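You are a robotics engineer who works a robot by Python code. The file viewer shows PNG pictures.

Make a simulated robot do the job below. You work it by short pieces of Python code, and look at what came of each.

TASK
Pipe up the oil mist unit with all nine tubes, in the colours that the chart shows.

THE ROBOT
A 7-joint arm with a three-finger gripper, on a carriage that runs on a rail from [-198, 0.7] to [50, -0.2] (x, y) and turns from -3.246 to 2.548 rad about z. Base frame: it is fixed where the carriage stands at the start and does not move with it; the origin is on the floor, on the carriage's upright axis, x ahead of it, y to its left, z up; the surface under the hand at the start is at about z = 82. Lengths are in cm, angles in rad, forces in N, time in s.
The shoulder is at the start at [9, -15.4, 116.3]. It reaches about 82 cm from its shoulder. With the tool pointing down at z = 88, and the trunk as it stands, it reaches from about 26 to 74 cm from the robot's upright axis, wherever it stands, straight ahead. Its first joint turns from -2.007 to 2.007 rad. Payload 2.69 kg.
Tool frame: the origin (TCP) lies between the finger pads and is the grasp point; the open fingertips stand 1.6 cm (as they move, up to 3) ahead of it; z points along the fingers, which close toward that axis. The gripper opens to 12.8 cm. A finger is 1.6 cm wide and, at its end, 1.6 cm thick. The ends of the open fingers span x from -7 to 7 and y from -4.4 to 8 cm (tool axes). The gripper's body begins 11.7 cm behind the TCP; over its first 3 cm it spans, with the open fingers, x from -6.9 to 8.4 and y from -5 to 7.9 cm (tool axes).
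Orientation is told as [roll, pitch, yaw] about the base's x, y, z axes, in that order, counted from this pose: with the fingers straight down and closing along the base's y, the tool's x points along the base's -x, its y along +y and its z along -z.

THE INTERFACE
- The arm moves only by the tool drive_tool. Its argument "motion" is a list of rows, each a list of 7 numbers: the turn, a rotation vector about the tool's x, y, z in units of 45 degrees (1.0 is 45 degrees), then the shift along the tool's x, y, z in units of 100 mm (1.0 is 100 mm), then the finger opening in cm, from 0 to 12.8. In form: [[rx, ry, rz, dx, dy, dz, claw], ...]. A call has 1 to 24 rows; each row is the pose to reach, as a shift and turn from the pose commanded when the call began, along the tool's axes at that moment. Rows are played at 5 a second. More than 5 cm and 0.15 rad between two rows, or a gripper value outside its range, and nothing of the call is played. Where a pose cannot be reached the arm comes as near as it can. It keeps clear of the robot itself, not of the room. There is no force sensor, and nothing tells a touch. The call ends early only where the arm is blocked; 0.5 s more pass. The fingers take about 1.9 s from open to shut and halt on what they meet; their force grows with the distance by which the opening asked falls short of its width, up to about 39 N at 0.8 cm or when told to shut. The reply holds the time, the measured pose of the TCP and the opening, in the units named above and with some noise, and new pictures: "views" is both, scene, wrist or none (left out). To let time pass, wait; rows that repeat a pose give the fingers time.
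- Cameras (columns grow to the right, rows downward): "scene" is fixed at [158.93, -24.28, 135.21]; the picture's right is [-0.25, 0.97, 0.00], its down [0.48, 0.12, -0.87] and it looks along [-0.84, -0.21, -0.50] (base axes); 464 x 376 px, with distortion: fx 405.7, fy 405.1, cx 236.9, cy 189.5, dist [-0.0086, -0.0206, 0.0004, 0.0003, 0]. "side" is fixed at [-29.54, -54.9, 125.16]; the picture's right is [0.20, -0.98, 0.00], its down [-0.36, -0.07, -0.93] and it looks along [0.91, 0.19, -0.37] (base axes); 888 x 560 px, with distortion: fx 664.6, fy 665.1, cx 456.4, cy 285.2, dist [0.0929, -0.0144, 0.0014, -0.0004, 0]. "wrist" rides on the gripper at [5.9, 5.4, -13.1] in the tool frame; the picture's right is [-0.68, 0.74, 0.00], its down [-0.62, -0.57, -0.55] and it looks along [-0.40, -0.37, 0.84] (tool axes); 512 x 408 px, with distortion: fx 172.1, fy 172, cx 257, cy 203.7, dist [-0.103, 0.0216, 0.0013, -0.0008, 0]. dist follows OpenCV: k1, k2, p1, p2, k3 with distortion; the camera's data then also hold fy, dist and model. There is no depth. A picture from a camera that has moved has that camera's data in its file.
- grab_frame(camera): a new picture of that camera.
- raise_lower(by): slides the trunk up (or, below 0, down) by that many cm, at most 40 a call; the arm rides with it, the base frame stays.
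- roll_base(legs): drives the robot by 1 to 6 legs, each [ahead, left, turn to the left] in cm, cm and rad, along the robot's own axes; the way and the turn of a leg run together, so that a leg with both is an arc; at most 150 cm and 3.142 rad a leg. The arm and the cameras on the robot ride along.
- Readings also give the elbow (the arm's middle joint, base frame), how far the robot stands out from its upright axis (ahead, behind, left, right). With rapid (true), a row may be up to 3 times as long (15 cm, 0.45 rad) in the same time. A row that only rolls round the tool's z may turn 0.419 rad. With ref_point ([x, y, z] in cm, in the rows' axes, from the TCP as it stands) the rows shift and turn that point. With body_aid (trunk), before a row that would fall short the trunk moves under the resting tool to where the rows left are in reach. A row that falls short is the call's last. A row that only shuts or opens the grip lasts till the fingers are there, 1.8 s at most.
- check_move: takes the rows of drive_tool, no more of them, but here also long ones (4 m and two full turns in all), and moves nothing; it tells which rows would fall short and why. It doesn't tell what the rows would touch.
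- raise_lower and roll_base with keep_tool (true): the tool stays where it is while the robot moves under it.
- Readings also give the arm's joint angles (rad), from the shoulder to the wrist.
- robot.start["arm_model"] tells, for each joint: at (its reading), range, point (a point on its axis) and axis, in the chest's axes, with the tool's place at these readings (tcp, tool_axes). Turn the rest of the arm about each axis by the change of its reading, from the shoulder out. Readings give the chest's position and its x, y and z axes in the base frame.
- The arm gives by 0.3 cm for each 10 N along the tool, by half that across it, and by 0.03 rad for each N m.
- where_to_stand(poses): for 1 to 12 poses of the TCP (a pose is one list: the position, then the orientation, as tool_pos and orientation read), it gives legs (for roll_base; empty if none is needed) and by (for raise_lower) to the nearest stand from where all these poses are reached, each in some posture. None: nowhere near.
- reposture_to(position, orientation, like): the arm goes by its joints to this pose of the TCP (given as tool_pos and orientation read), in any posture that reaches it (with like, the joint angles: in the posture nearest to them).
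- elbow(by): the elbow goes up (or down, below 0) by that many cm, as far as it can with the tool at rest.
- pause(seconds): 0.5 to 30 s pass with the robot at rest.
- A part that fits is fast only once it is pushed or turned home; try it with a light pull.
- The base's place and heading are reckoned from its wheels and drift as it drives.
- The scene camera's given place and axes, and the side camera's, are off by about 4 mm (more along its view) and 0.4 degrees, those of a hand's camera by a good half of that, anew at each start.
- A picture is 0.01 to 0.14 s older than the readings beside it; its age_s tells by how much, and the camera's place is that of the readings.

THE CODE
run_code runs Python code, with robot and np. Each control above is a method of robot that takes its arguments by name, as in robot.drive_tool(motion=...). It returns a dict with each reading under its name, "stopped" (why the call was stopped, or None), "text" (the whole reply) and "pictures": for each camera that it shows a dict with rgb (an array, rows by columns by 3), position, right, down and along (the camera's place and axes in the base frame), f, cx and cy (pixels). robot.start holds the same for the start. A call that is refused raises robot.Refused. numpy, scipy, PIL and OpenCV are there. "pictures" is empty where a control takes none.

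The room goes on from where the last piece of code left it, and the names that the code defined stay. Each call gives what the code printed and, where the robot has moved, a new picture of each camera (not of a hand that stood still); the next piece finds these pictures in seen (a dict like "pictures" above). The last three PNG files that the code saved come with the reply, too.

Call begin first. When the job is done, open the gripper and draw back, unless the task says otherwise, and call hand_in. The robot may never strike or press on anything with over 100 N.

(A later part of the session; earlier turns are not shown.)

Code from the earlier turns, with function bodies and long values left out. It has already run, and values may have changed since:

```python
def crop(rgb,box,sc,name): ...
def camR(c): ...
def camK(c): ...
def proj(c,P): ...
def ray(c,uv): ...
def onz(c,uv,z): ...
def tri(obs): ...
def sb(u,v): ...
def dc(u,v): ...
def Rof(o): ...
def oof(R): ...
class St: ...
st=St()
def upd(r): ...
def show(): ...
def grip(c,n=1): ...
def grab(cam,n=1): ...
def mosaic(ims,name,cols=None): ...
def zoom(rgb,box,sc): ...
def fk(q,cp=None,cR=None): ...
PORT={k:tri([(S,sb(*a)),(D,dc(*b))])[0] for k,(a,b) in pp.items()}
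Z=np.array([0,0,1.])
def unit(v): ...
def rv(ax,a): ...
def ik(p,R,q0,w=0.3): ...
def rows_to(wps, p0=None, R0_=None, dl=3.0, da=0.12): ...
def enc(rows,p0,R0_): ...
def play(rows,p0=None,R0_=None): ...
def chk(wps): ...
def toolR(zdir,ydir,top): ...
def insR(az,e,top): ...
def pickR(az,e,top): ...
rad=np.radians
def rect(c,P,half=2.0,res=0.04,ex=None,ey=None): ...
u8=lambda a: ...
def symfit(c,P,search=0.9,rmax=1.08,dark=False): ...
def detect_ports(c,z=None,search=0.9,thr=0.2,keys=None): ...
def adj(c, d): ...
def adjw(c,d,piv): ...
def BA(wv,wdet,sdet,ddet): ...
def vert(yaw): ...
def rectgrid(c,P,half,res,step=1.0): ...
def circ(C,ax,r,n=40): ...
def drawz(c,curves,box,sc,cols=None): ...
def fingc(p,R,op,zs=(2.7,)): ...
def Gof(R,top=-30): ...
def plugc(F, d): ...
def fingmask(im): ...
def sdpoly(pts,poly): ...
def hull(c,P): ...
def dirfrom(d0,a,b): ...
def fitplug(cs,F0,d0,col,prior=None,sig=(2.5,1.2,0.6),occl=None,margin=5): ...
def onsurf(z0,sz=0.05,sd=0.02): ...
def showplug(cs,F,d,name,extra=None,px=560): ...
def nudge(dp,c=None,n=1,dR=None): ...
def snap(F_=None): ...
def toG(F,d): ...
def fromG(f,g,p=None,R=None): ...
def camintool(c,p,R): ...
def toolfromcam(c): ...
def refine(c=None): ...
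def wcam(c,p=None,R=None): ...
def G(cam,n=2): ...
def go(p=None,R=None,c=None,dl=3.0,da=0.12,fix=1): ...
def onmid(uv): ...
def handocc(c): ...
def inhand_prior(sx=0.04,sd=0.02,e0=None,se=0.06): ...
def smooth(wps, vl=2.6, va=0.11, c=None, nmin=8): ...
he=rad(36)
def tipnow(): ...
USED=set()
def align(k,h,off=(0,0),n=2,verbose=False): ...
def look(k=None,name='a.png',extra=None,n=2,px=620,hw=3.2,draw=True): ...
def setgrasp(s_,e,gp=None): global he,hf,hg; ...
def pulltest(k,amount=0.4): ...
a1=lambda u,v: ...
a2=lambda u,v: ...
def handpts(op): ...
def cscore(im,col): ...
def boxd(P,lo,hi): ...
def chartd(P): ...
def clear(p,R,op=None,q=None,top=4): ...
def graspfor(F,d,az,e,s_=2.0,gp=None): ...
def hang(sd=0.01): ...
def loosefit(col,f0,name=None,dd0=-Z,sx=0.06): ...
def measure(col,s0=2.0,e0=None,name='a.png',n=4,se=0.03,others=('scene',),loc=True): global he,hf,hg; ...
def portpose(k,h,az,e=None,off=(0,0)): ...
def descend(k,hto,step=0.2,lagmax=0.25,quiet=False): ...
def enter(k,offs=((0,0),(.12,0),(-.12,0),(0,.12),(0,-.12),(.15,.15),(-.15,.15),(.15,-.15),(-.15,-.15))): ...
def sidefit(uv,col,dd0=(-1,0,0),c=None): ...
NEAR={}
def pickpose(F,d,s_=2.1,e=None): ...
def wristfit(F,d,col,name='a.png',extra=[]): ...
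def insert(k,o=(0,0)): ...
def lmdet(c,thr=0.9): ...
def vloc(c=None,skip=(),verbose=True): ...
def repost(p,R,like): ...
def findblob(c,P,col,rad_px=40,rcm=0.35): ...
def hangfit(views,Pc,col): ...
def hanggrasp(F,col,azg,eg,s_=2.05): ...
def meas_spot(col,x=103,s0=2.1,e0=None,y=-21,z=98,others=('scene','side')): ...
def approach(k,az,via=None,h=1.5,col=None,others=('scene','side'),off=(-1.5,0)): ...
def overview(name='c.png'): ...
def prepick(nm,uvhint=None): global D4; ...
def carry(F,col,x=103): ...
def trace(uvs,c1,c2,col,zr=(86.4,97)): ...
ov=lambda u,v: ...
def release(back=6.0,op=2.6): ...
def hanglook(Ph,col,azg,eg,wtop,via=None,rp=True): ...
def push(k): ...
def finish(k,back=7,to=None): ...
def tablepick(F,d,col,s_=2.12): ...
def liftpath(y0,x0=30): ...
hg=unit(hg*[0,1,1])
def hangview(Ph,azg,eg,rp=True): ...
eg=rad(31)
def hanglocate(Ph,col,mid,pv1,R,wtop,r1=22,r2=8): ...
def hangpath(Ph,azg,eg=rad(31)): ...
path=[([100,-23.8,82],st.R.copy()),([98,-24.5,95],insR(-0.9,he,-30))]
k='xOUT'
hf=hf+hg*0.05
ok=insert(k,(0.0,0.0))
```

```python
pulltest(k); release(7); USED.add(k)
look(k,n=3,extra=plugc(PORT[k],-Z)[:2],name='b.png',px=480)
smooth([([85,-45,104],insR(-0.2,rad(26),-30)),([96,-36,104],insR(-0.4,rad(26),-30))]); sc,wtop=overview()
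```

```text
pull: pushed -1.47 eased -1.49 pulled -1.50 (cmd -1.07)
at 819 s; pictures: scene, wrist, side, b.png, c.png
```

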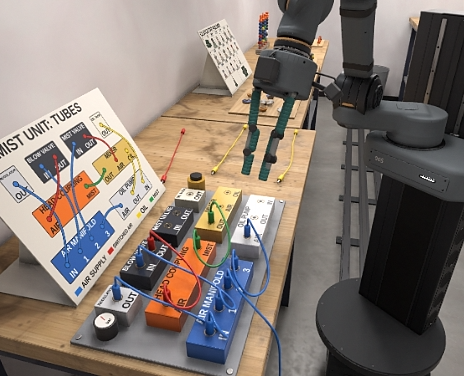

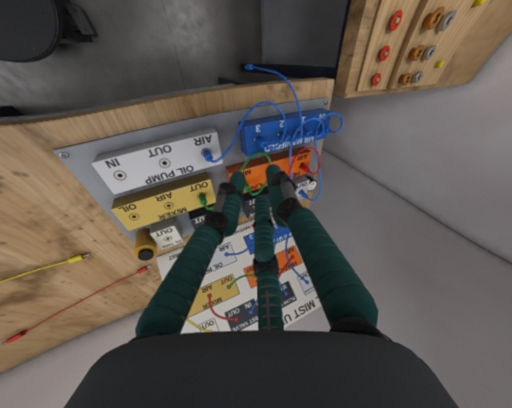

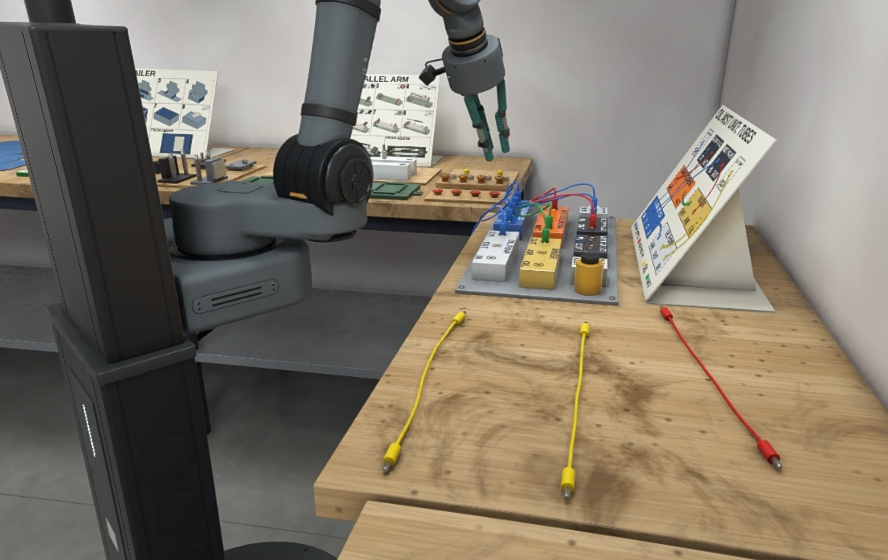

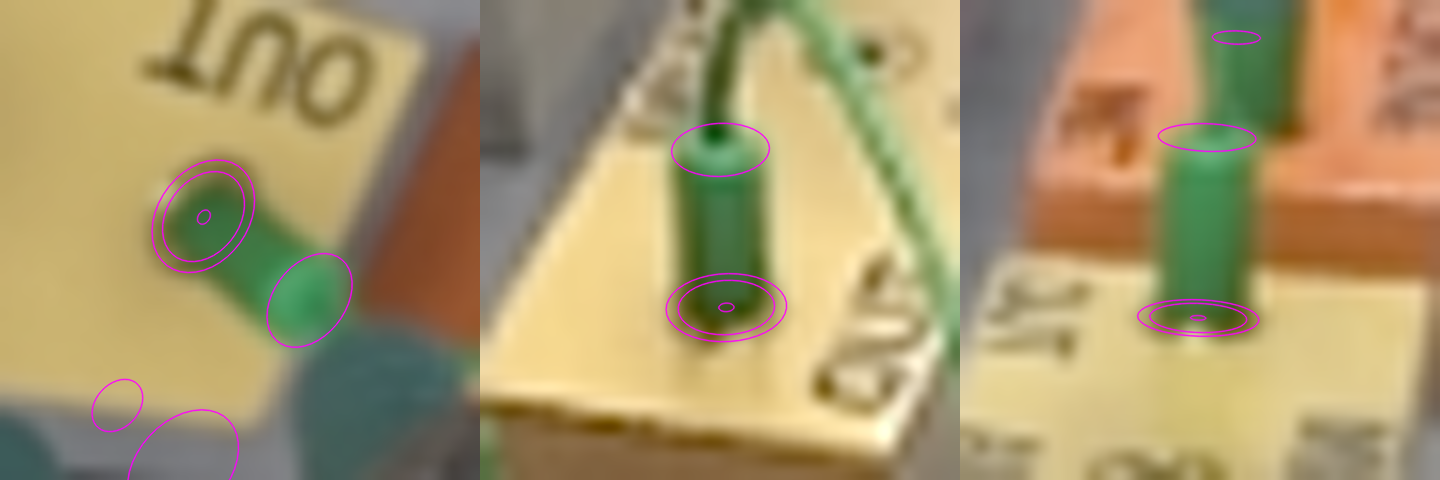

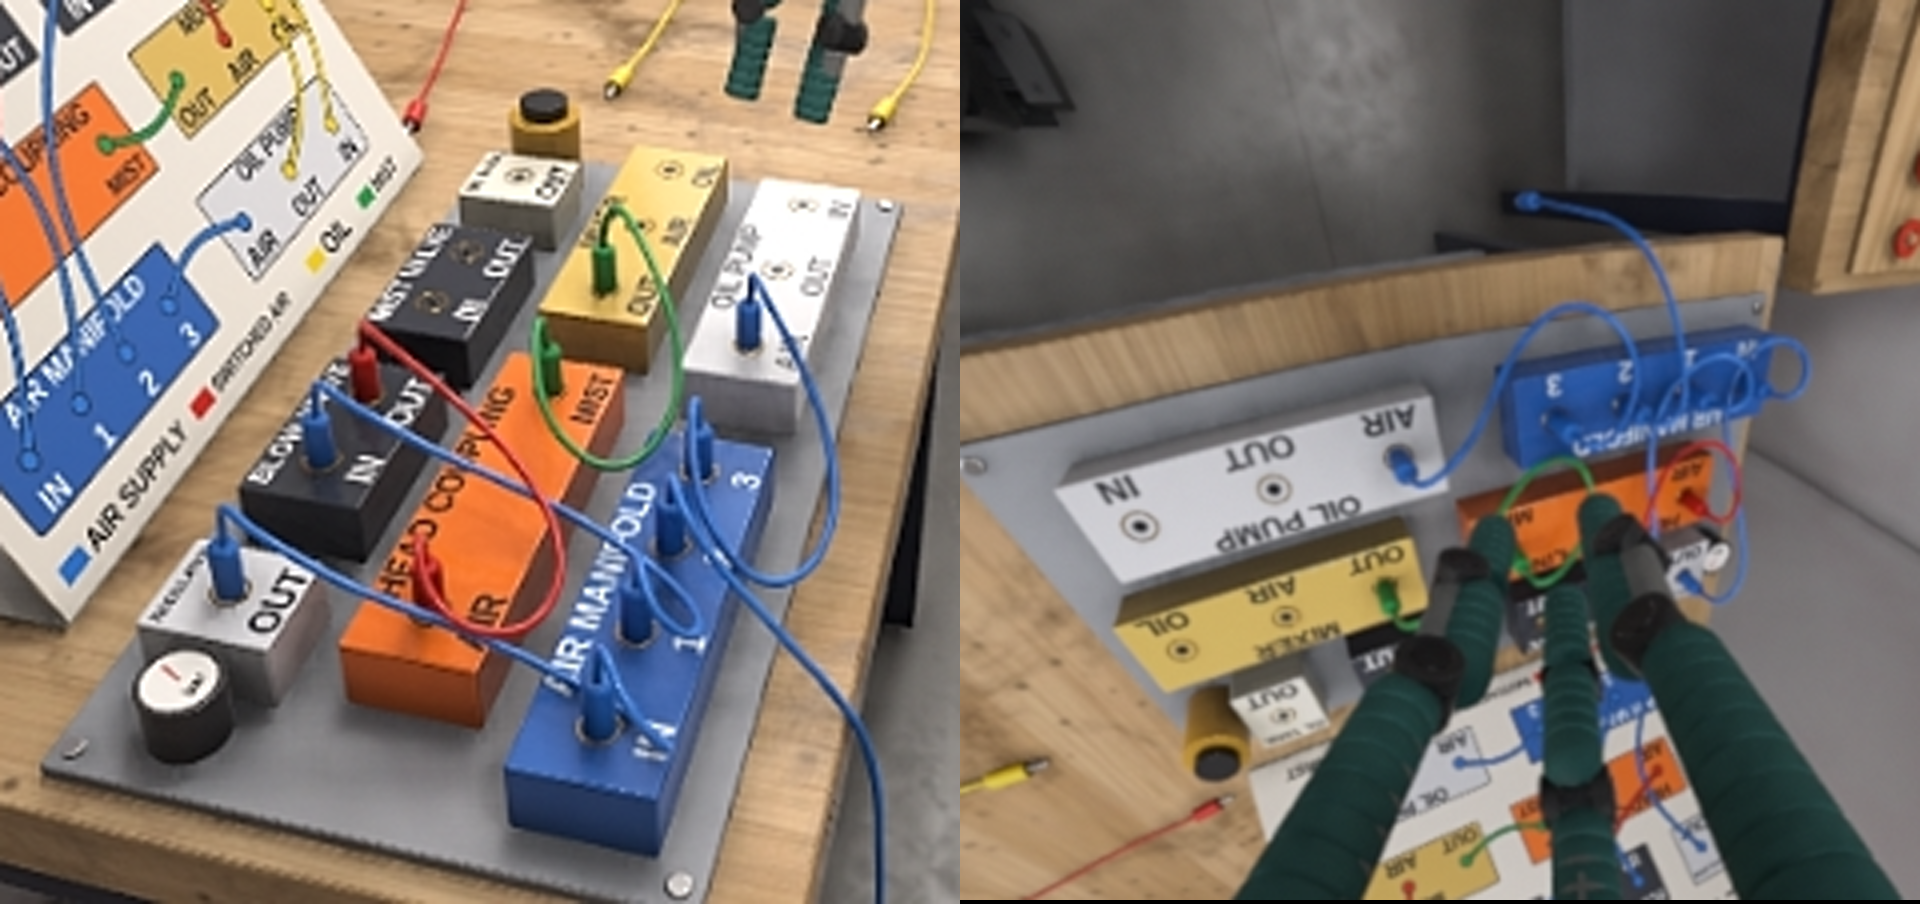

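```python
Ph=np.array([111.9,-27.8,64.2]); print(proj(wtop,[Ph]))
azg=-1.1; mid,pv1,pg_,Rg_=hangview(Ph,azg,eg)
F=hanglocate(Ph,'b',mid,pv1,Rg_,wtop)
```

```text
[[246.757  66.711]]
t 824.7 p [ 97.995 -18.024 105.967] o [0.2, -0.334, -1.26] open 2.61 q [-0.506  0.072 -0.223  2.042 -0.52   1.154  0.764] elbow [67.01, -5.83, 134.45] base [50.03, -0.06, -0.665] chest [49.76, -0.37, 105.39]
every row is in reach [(9.5, 'bench', 'body'), (10.0, 'frame', 'fing'), (14.1, 'leg', 'fing'), (15.1, 'blocks', 'body')] [(3.8, 'bench', 'body'), (4.0, 'frame', 'fing'), (5.7, 'leg', 'fing'), (9.1, 'blocks', 'body')]
t 830.2 p [104.597 -20.095  64.699] o [0.288, -0.461, -1.682] open 3.4 q [-1.679  1.454  1.285  1.548 -2.054  0.398  2.976] elbow [88.58, -2.76, 109.76] base [50.03, -0.06, -0.665] chest [49.8, -0.19, 105.1]
[[331.496 171.226]] [334.69  164.645] 0.7158821618391911 [250.098  66.864] 1.170695576277933 [112.882 -27.914  63.874] [array([ 0.6, -0.4]), array([-0.3,  0. ])]
hang fit [112.802 -27.948  62.439] 0.11
at 831 s; pictures: scene, wrist, side, a.png
```

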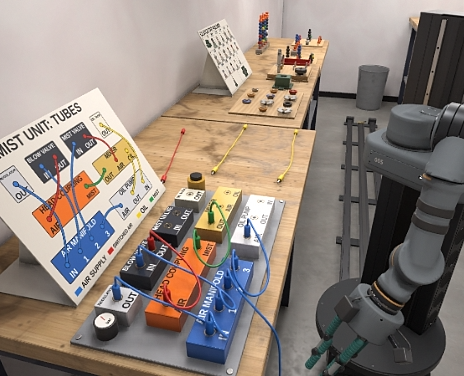

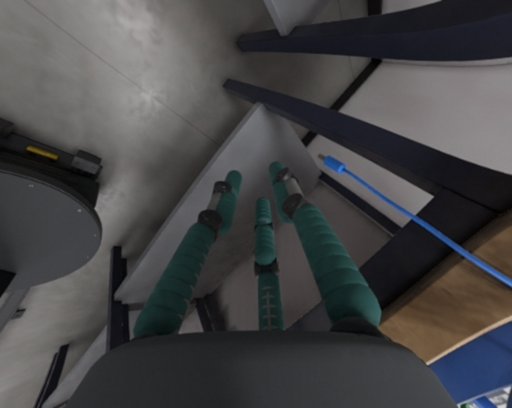

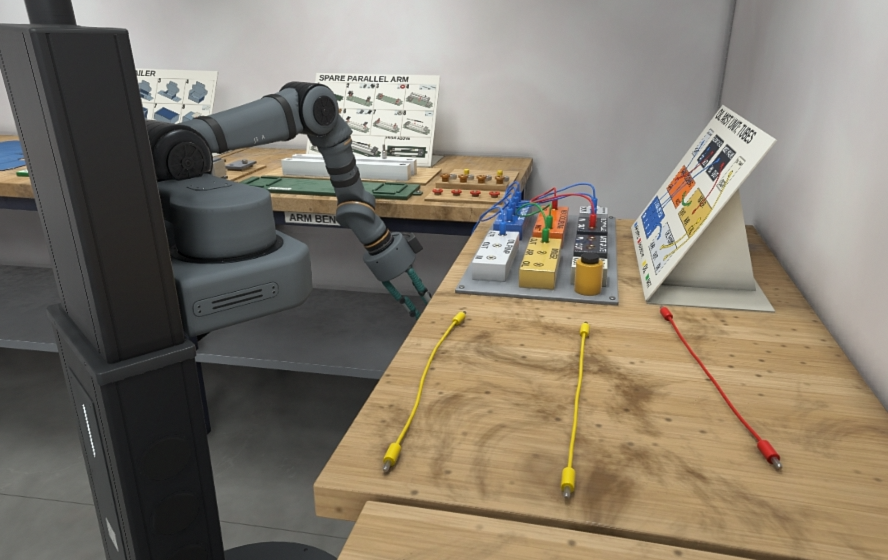

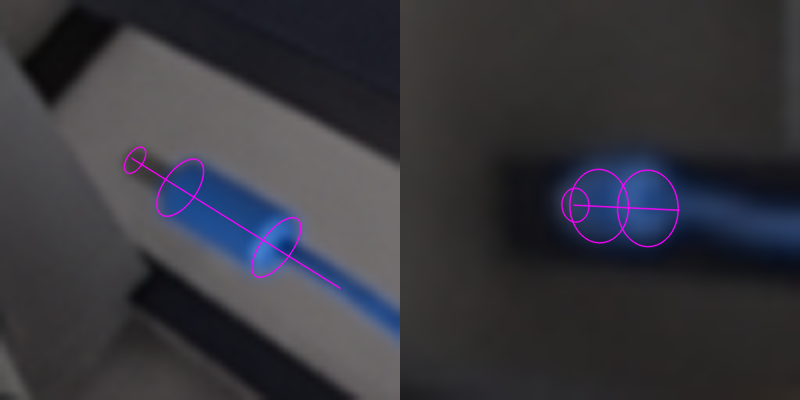

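```python
p,R=graspfor(F,-Z,azg,eg,s_=2.05,gp=np.array([0,-.83,2.42])); ug=np.array([np.cos(azg),np.sin(azg),0])
setgrasp(2.05,eg,np.array([0,-.83,2.42]))
print(chk([(p-ug*3.5,R),(p,R),([108,-22,82],R),([103,-22,96],insR(-0.8,he,-30)),([103,-21,98],insR(-0.5,he,-30)),([100,-34,102],insR(-0.2,he,-30)),([96,-46,102],insR(0.1,he,-30)),portpose('vIN',4,0.1),portpose('vIN',-2.6,0.1)]))
```

```text
every row is in reach
at 831 s; pictures: scene, wrist, side
```

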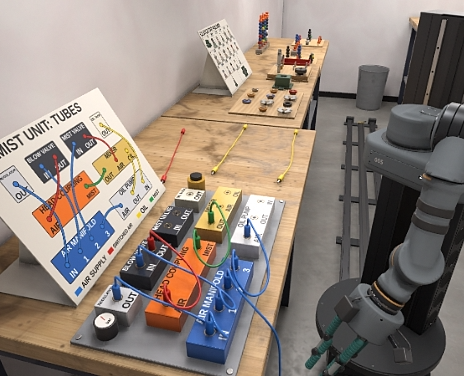

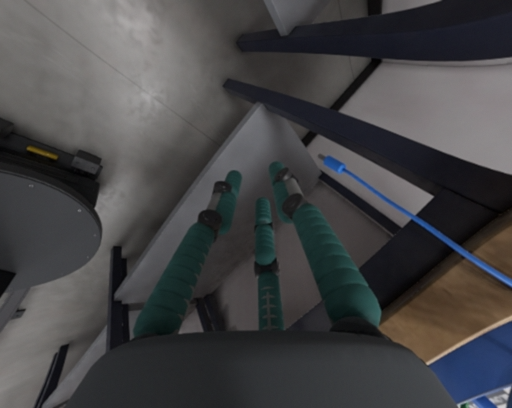

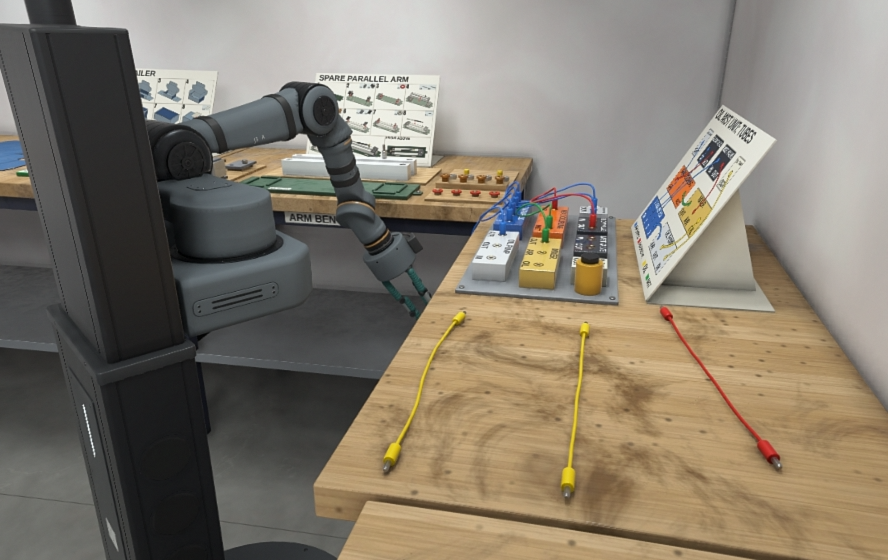

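```python
ok=hanggrasp(F,'b',azg,eg); print(ok); show()
if ok:
    path=[([108,-22,82],st.R.copy()),([103,-22,96],insR(-0.8,he,-30))]
    print(chk(path)); smooth(path); meas_spot('b',101,e0=eg,y=-21,z=98); show()
```

```text
every row is in reach [(3.6, 'bench', 'body'), (3.7, 'frame', 'fing'), (4.9, 'leg', 'fing'), (9.0, 'blocks', 'body')]
open [-0.016  0.032 -0.092] 0.06
loose [0.015 0.154 4.132] [0.007 0.517 0.856] 0.09
open 1.68
True
t 842.6 p [111.88 -26.25  65.91] o [0.295, -0.461, -1.688] open 1.68 q [-1.264  1.049  1.25   1.429 -1.62   0.361  2.531] elbow [92.68, -7.32, 109.41] base [50.03, -0.06, -0.665] chest [49.73, -0.23, 103.55]
every row is in reach
 vloc ['pIN', 'pOUT', 'vOUT'] 0 [0.07 0.01 0.01] [-0.6 -0.4  1.2] rms 1.89
f [0.15  0.247 4.085] e 30.0 lat 0.6 tip x 0.16 n -1.91 s 4.83 pinch s 2.16 z 2.22 3rd clear 0.08 err 0.21 open 1.68
t 849.9 p [101.108 -21.072  98.085] o [0.291, -0.466, -1.095] open 1.68 q [-0.461  0.155 -0.169  2.347 -0.305  0.497  0.681] elbow [68.81, -6.87, 132.56] base [50.03, -0.06, -0.665] chest [49.73, -0.23, 103.53]
at 850 s; pictures: scene, wrist, side, b.png
```

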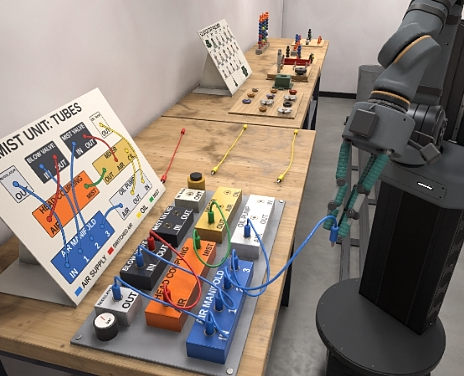

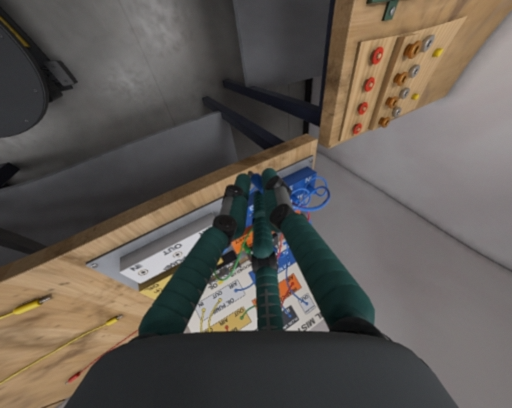

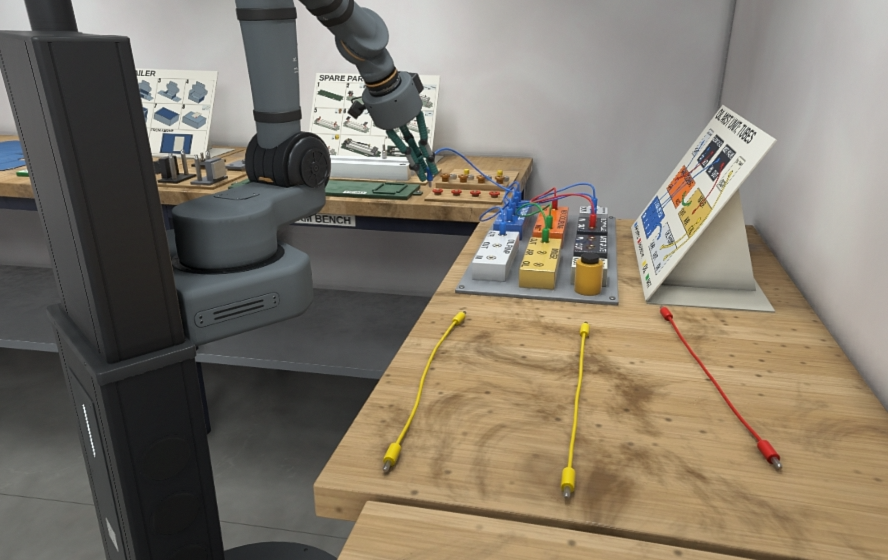

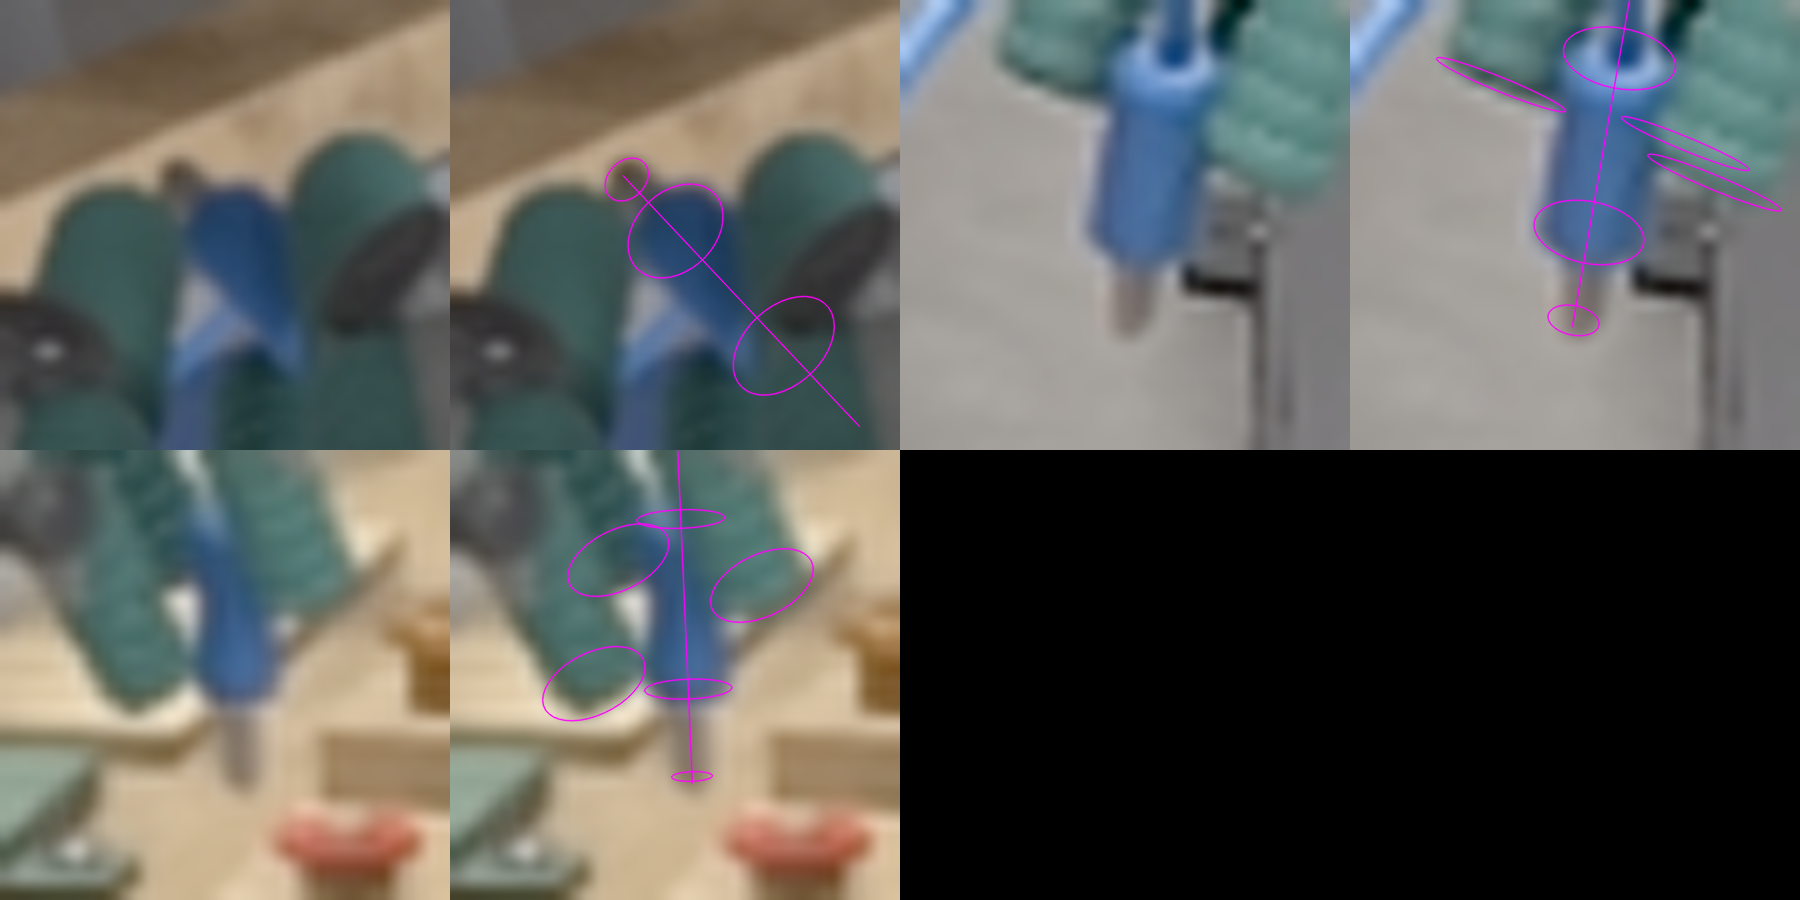

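```python
upd(robot.raise_lower(by=3,keep_tool=True)); refine(); show()
k='vIN'; hf=hf+hg*0.12; hf[0]=0.09
approach(k,0.1,via=[([99,-30,103],insR(-0.3,he,-30)),([95,-42,104],insR(0.0,he,-30)),([93.5,-52,101],insR(0.1,he,-30))],off=(0,0))
```

```text
t 851.0 p [100.969 -21.093  98.049] o [0.291, -0.466, -1.095] open 1.68 q [-0.475  0.18  -0.112  2.431 -0.325  0.333  0.78 ] elbow [70.16, -6.91, 135.16] base [50.03, -0.06, -0.665] chest [49.68, -0.22, 106.43]
every row is in reach [(0.7, 'blocks', 'fing'), (4.8, 'bench', 'fing'), (6.2, 'xOUT', 'fing'), (6.9, 'bOUT', 'fing')]
t 858.5 p [ 93.133 -55.671  92.797] o [0.293, -0.443, -0.486] open 1.68 q [ 0.716 -0.332  0.733  1.346  0.309  1.101 -1.262] elbow [68.17, -38.19, 125.36] base [50.03, -0.06, -0.665] chest [49.69, -0.24, 106.43]
aligned [-0.01  0.01  0.51]
at 859 s; pictures: scene, wrist, side, a.png
```

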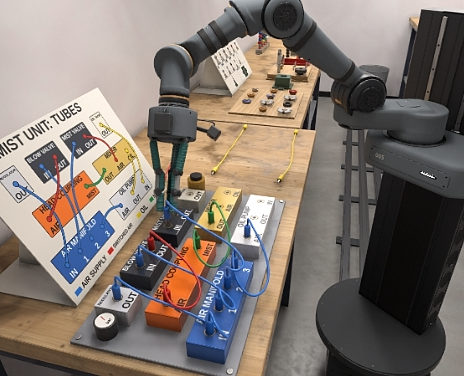

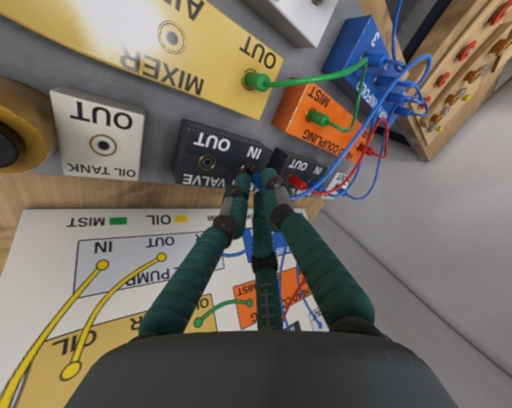

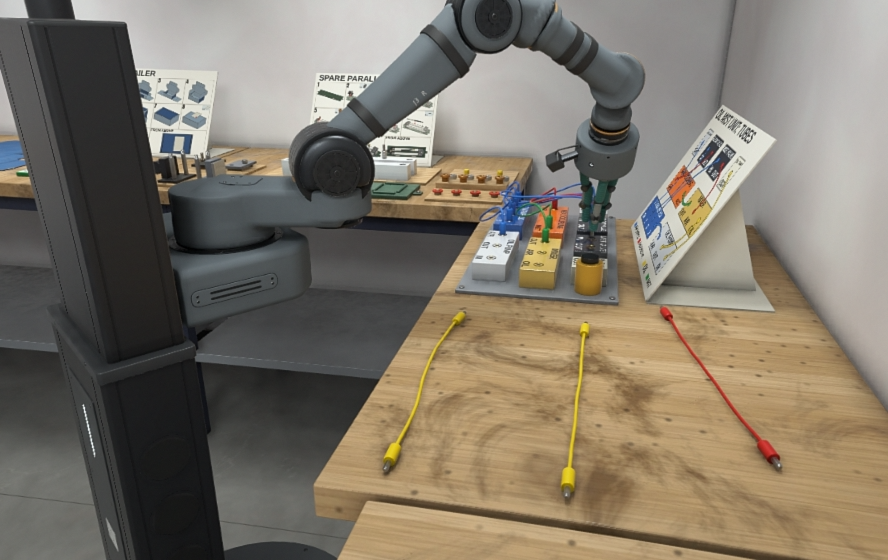

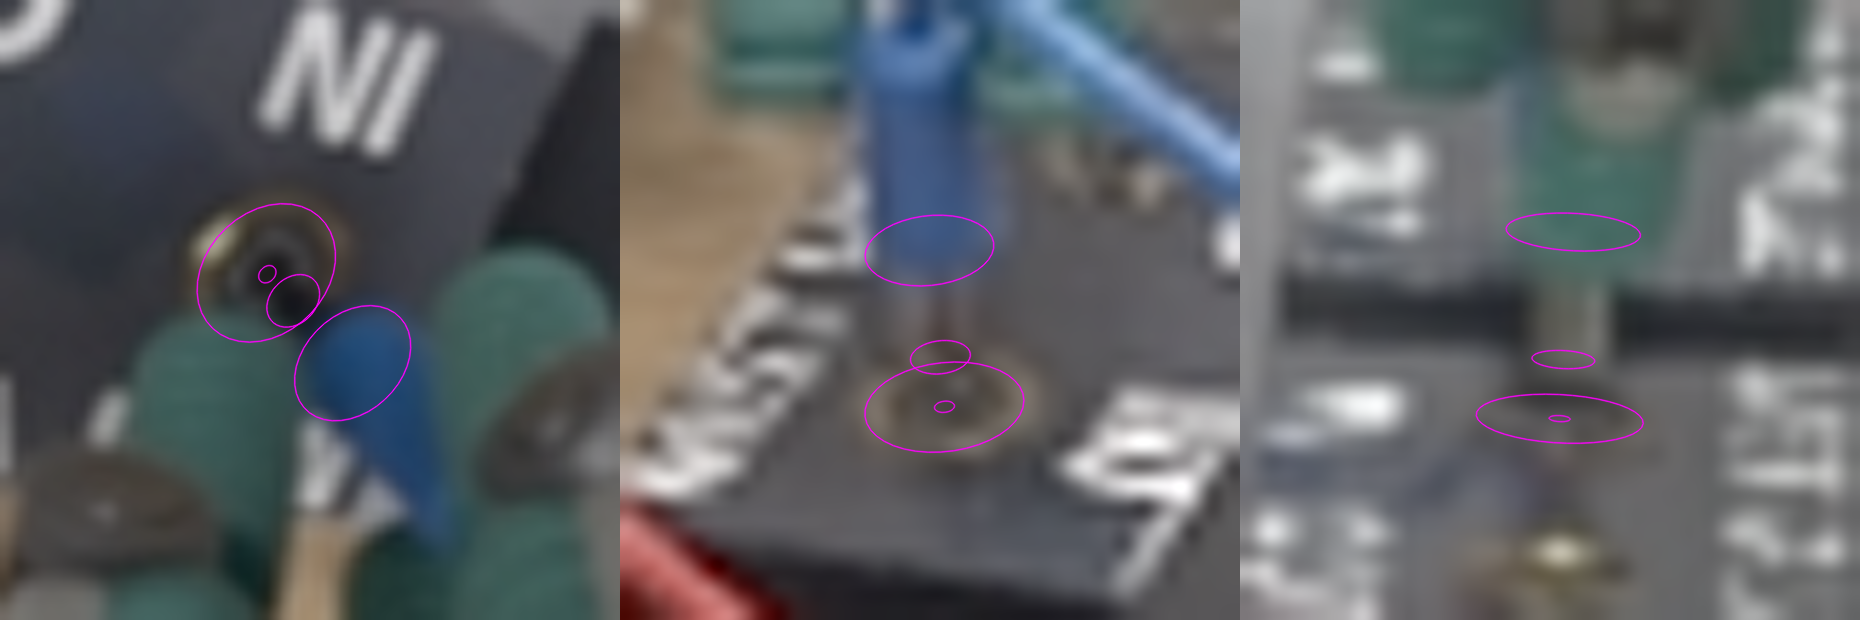

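```python
ok=insert(k,(0.0,0.05)); print(ok,st.depth,st.lag)
```

```text
aligned [0.08 0.09 0.32]
tip/lag 0.09/-0.05 -0.09/-0.06 -0.26/-0.05 -0.33/0.05 -0.44/0.12 -0.52/0.21 -0.56/0.19 xy [0.04 0.02] open 1.68
tip/lag -0.77/0.18 -0.87/0.28 -0.93/0.42 -1.00/0.55 -1.07/0.68 -1.42/0.53 -1.49/0.66 -1.48/0.87 -1.49/1.06 xy [ 0.04 -0.01] open 1.68
True -1.4876232827430158 1.0623767172569845
at 868 s; pictures: scene, wrist, side, a.png
```

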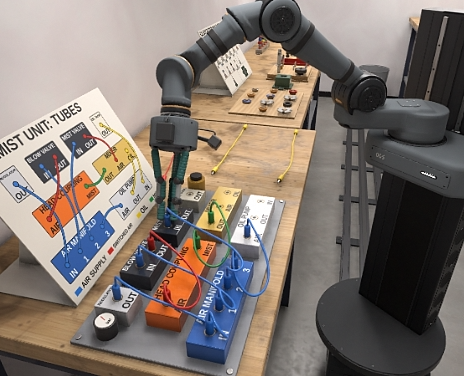

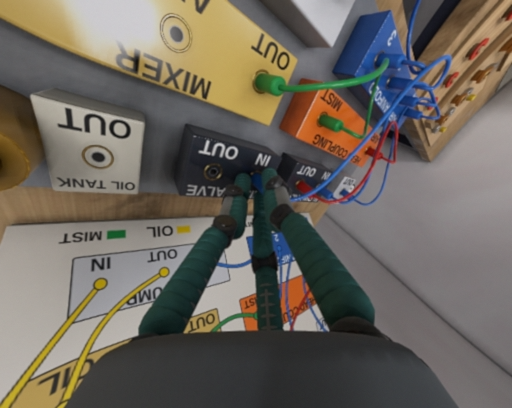

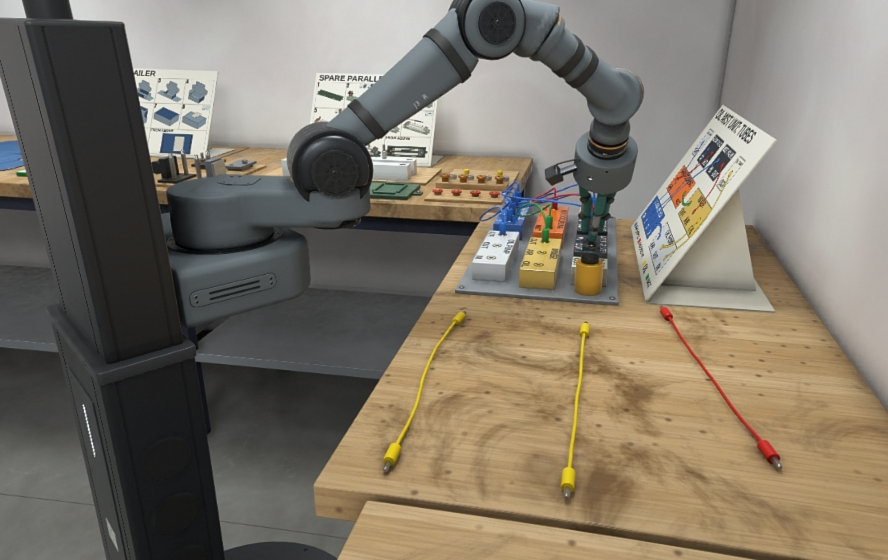

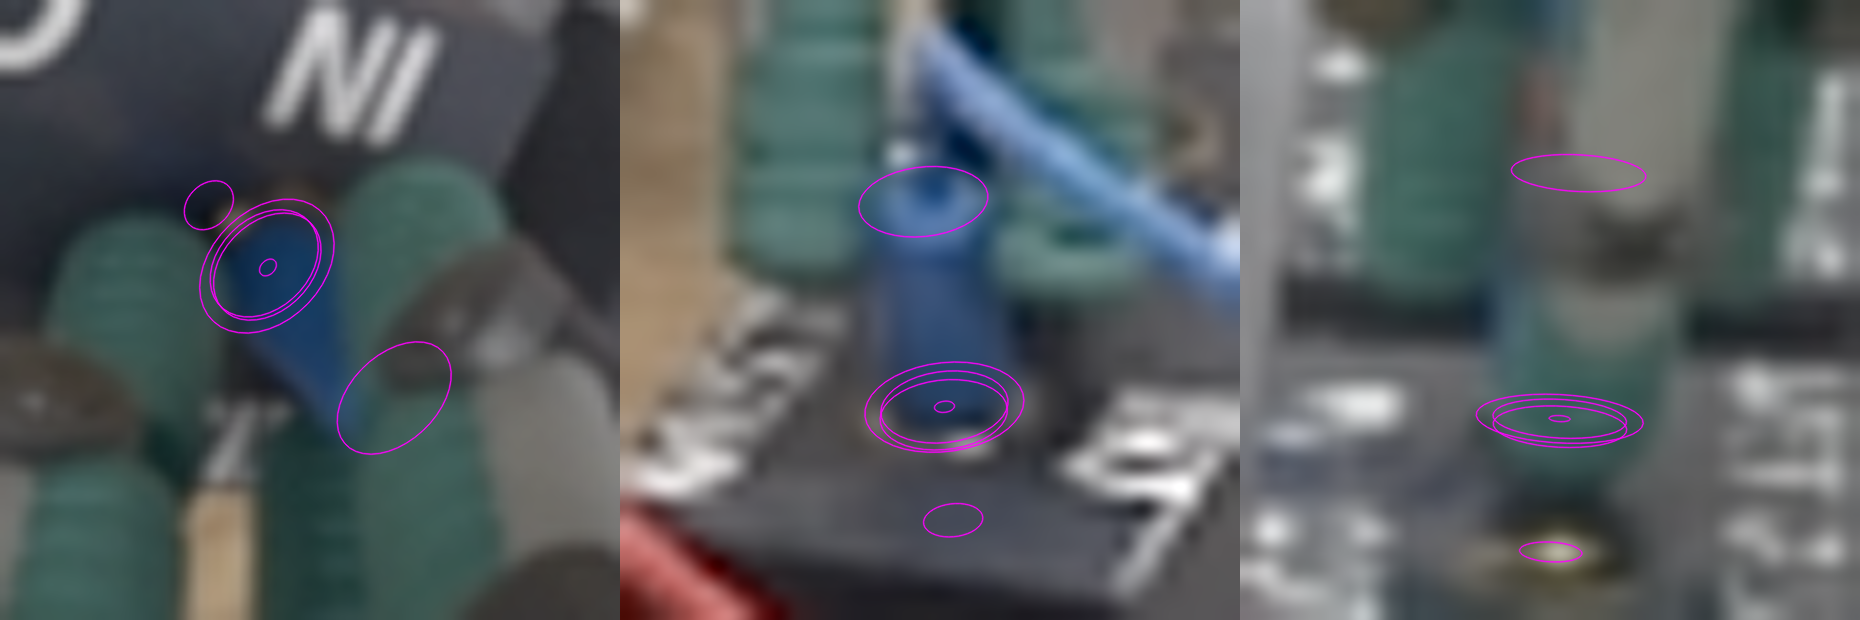

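```python
sc,wtop=finish(k,to=[84,-48,105])
```

```text
pull: pushed -1.49 eased -1.49 pulled -1.49 (cmd -1.09)
at 876 s; pictures: scene, wrist, side, b.png, c.png
```

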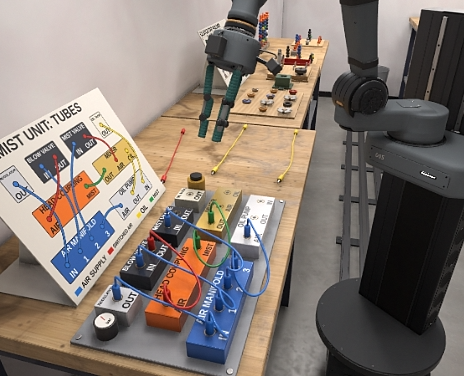

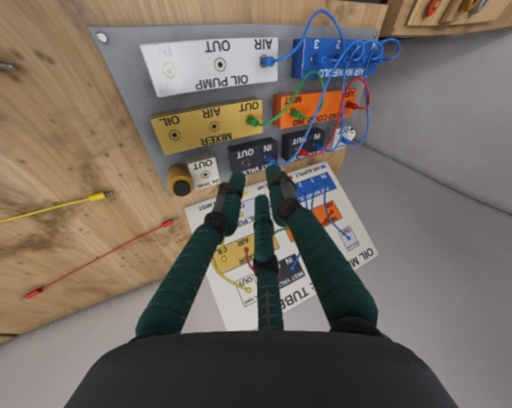

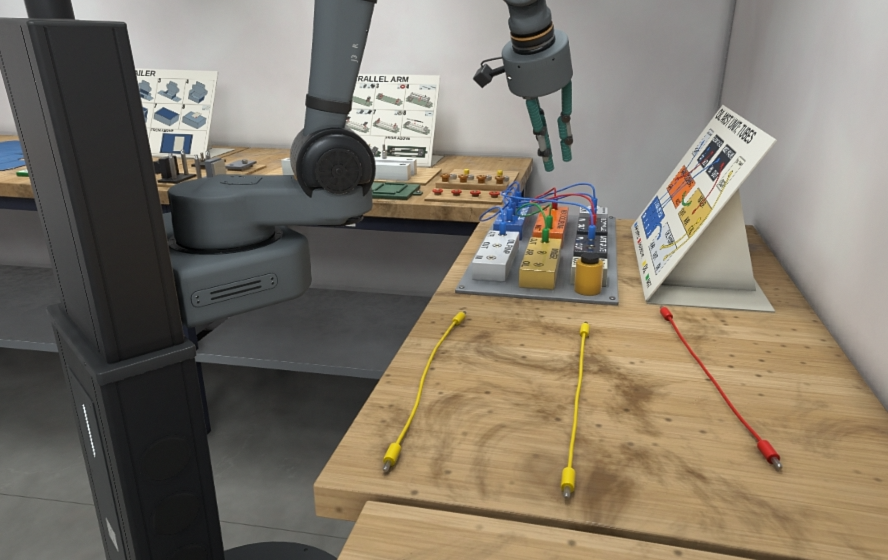

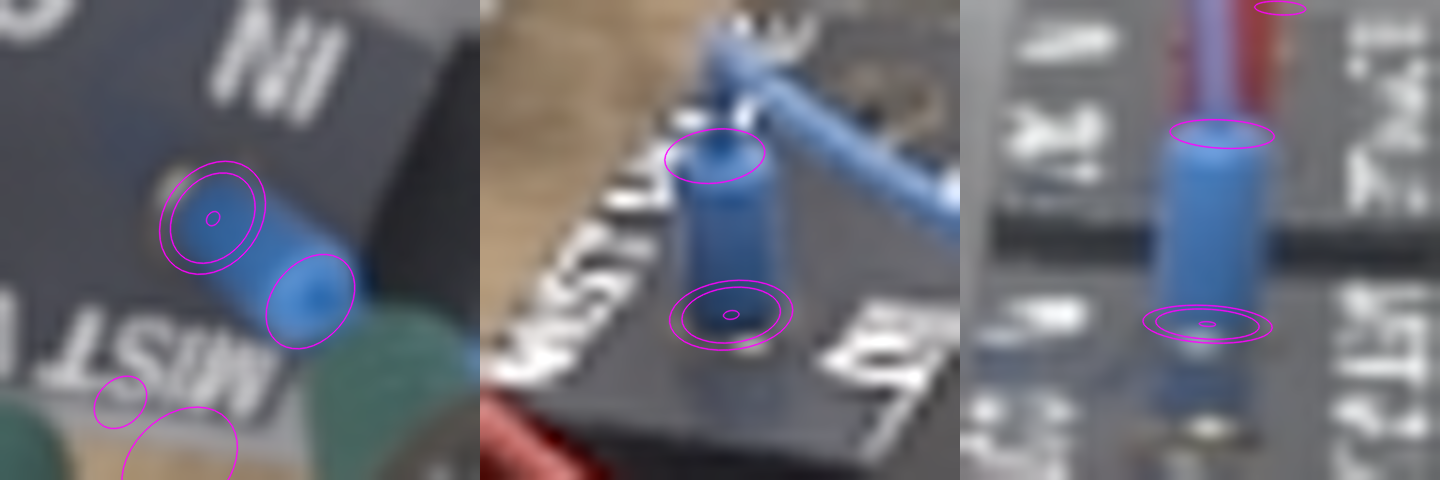

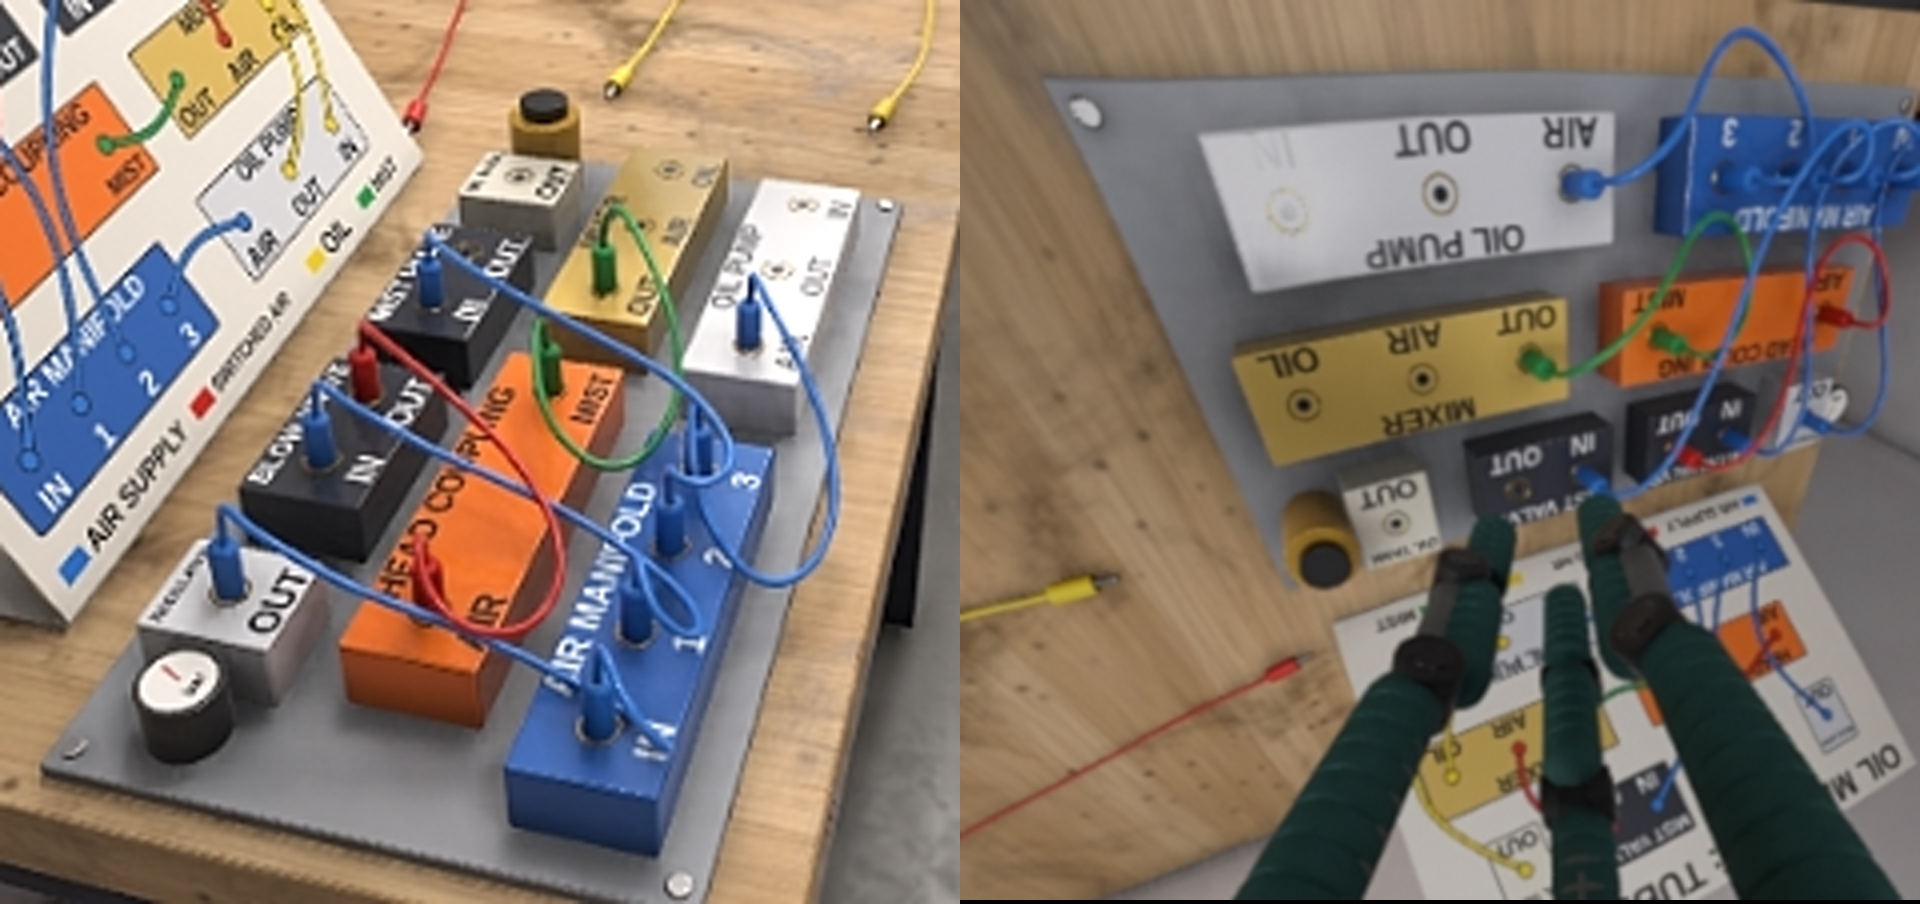

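```python
F,d,_=NEAR['r9']; pg,R=pickpose(F,d)
path=[([66,-50,103],insR(-0.2,rad(12),-30)),([42,min(-46,F[1]),99],pickR(np.pi,rad(70),-30)),(pg-d*6+Z*3,R)]
print(chk(path+[(pg,R)])); 
q=st.q.copy()
for p_,R_ in path+[(pg,R)]:
    q,er=ik(np.array(p_,float),R_,q); print(q.round(2),round(er,2),clear(np.array(p_,float),R_,q=q))
```

```text
would fall short: row 2, 3 (row 2: the arm is stretched; short by 9.7 cm and 0.175 rad; another posture of the arm reaches the last pose; with body_aid the robot looks for a place from which the rows are in reach)
[ 0.94 -0.25  0.11  1.78 -0.19  1.39 -1.1 ] 0.0 [(11.8, 'tank', 'fing'), (15.7, 'blocks', 'fing'), (17.5, 'bench', 'fing'), (19.5, 'chart', 'fing')]
[ 0.94  0.    1.1   0.27 -1.03  2.02 -1.82] 4.31 [(13.7, 'bench', 'fing'), (16.2, 'chart', 'arm'), (17.8, 'frame', 'fing'), (22.3, 'bench0', 'fing')]
[ 1.01 -0.39  1.34  0.67 -1.54  1.71 -1.14] 0.0 [(1.5, 'chart', 'arm'), (2.7, 'bench', 'fing'), (6.8, 'frame', 'fing'), (11.2, 'tank', 'arm')]
[ 1.07 -0.34  1.42  0.62 -1.53  1.59 -1.11] 0.0 [(-0.1, 'bench', 'fing'), (4.0, 'frame', 'fing'), (7.4, 'chart', 'arm'), (12.7, 'tank', 'arm')]
at 876 s; pictures: scene, wrist, side
```

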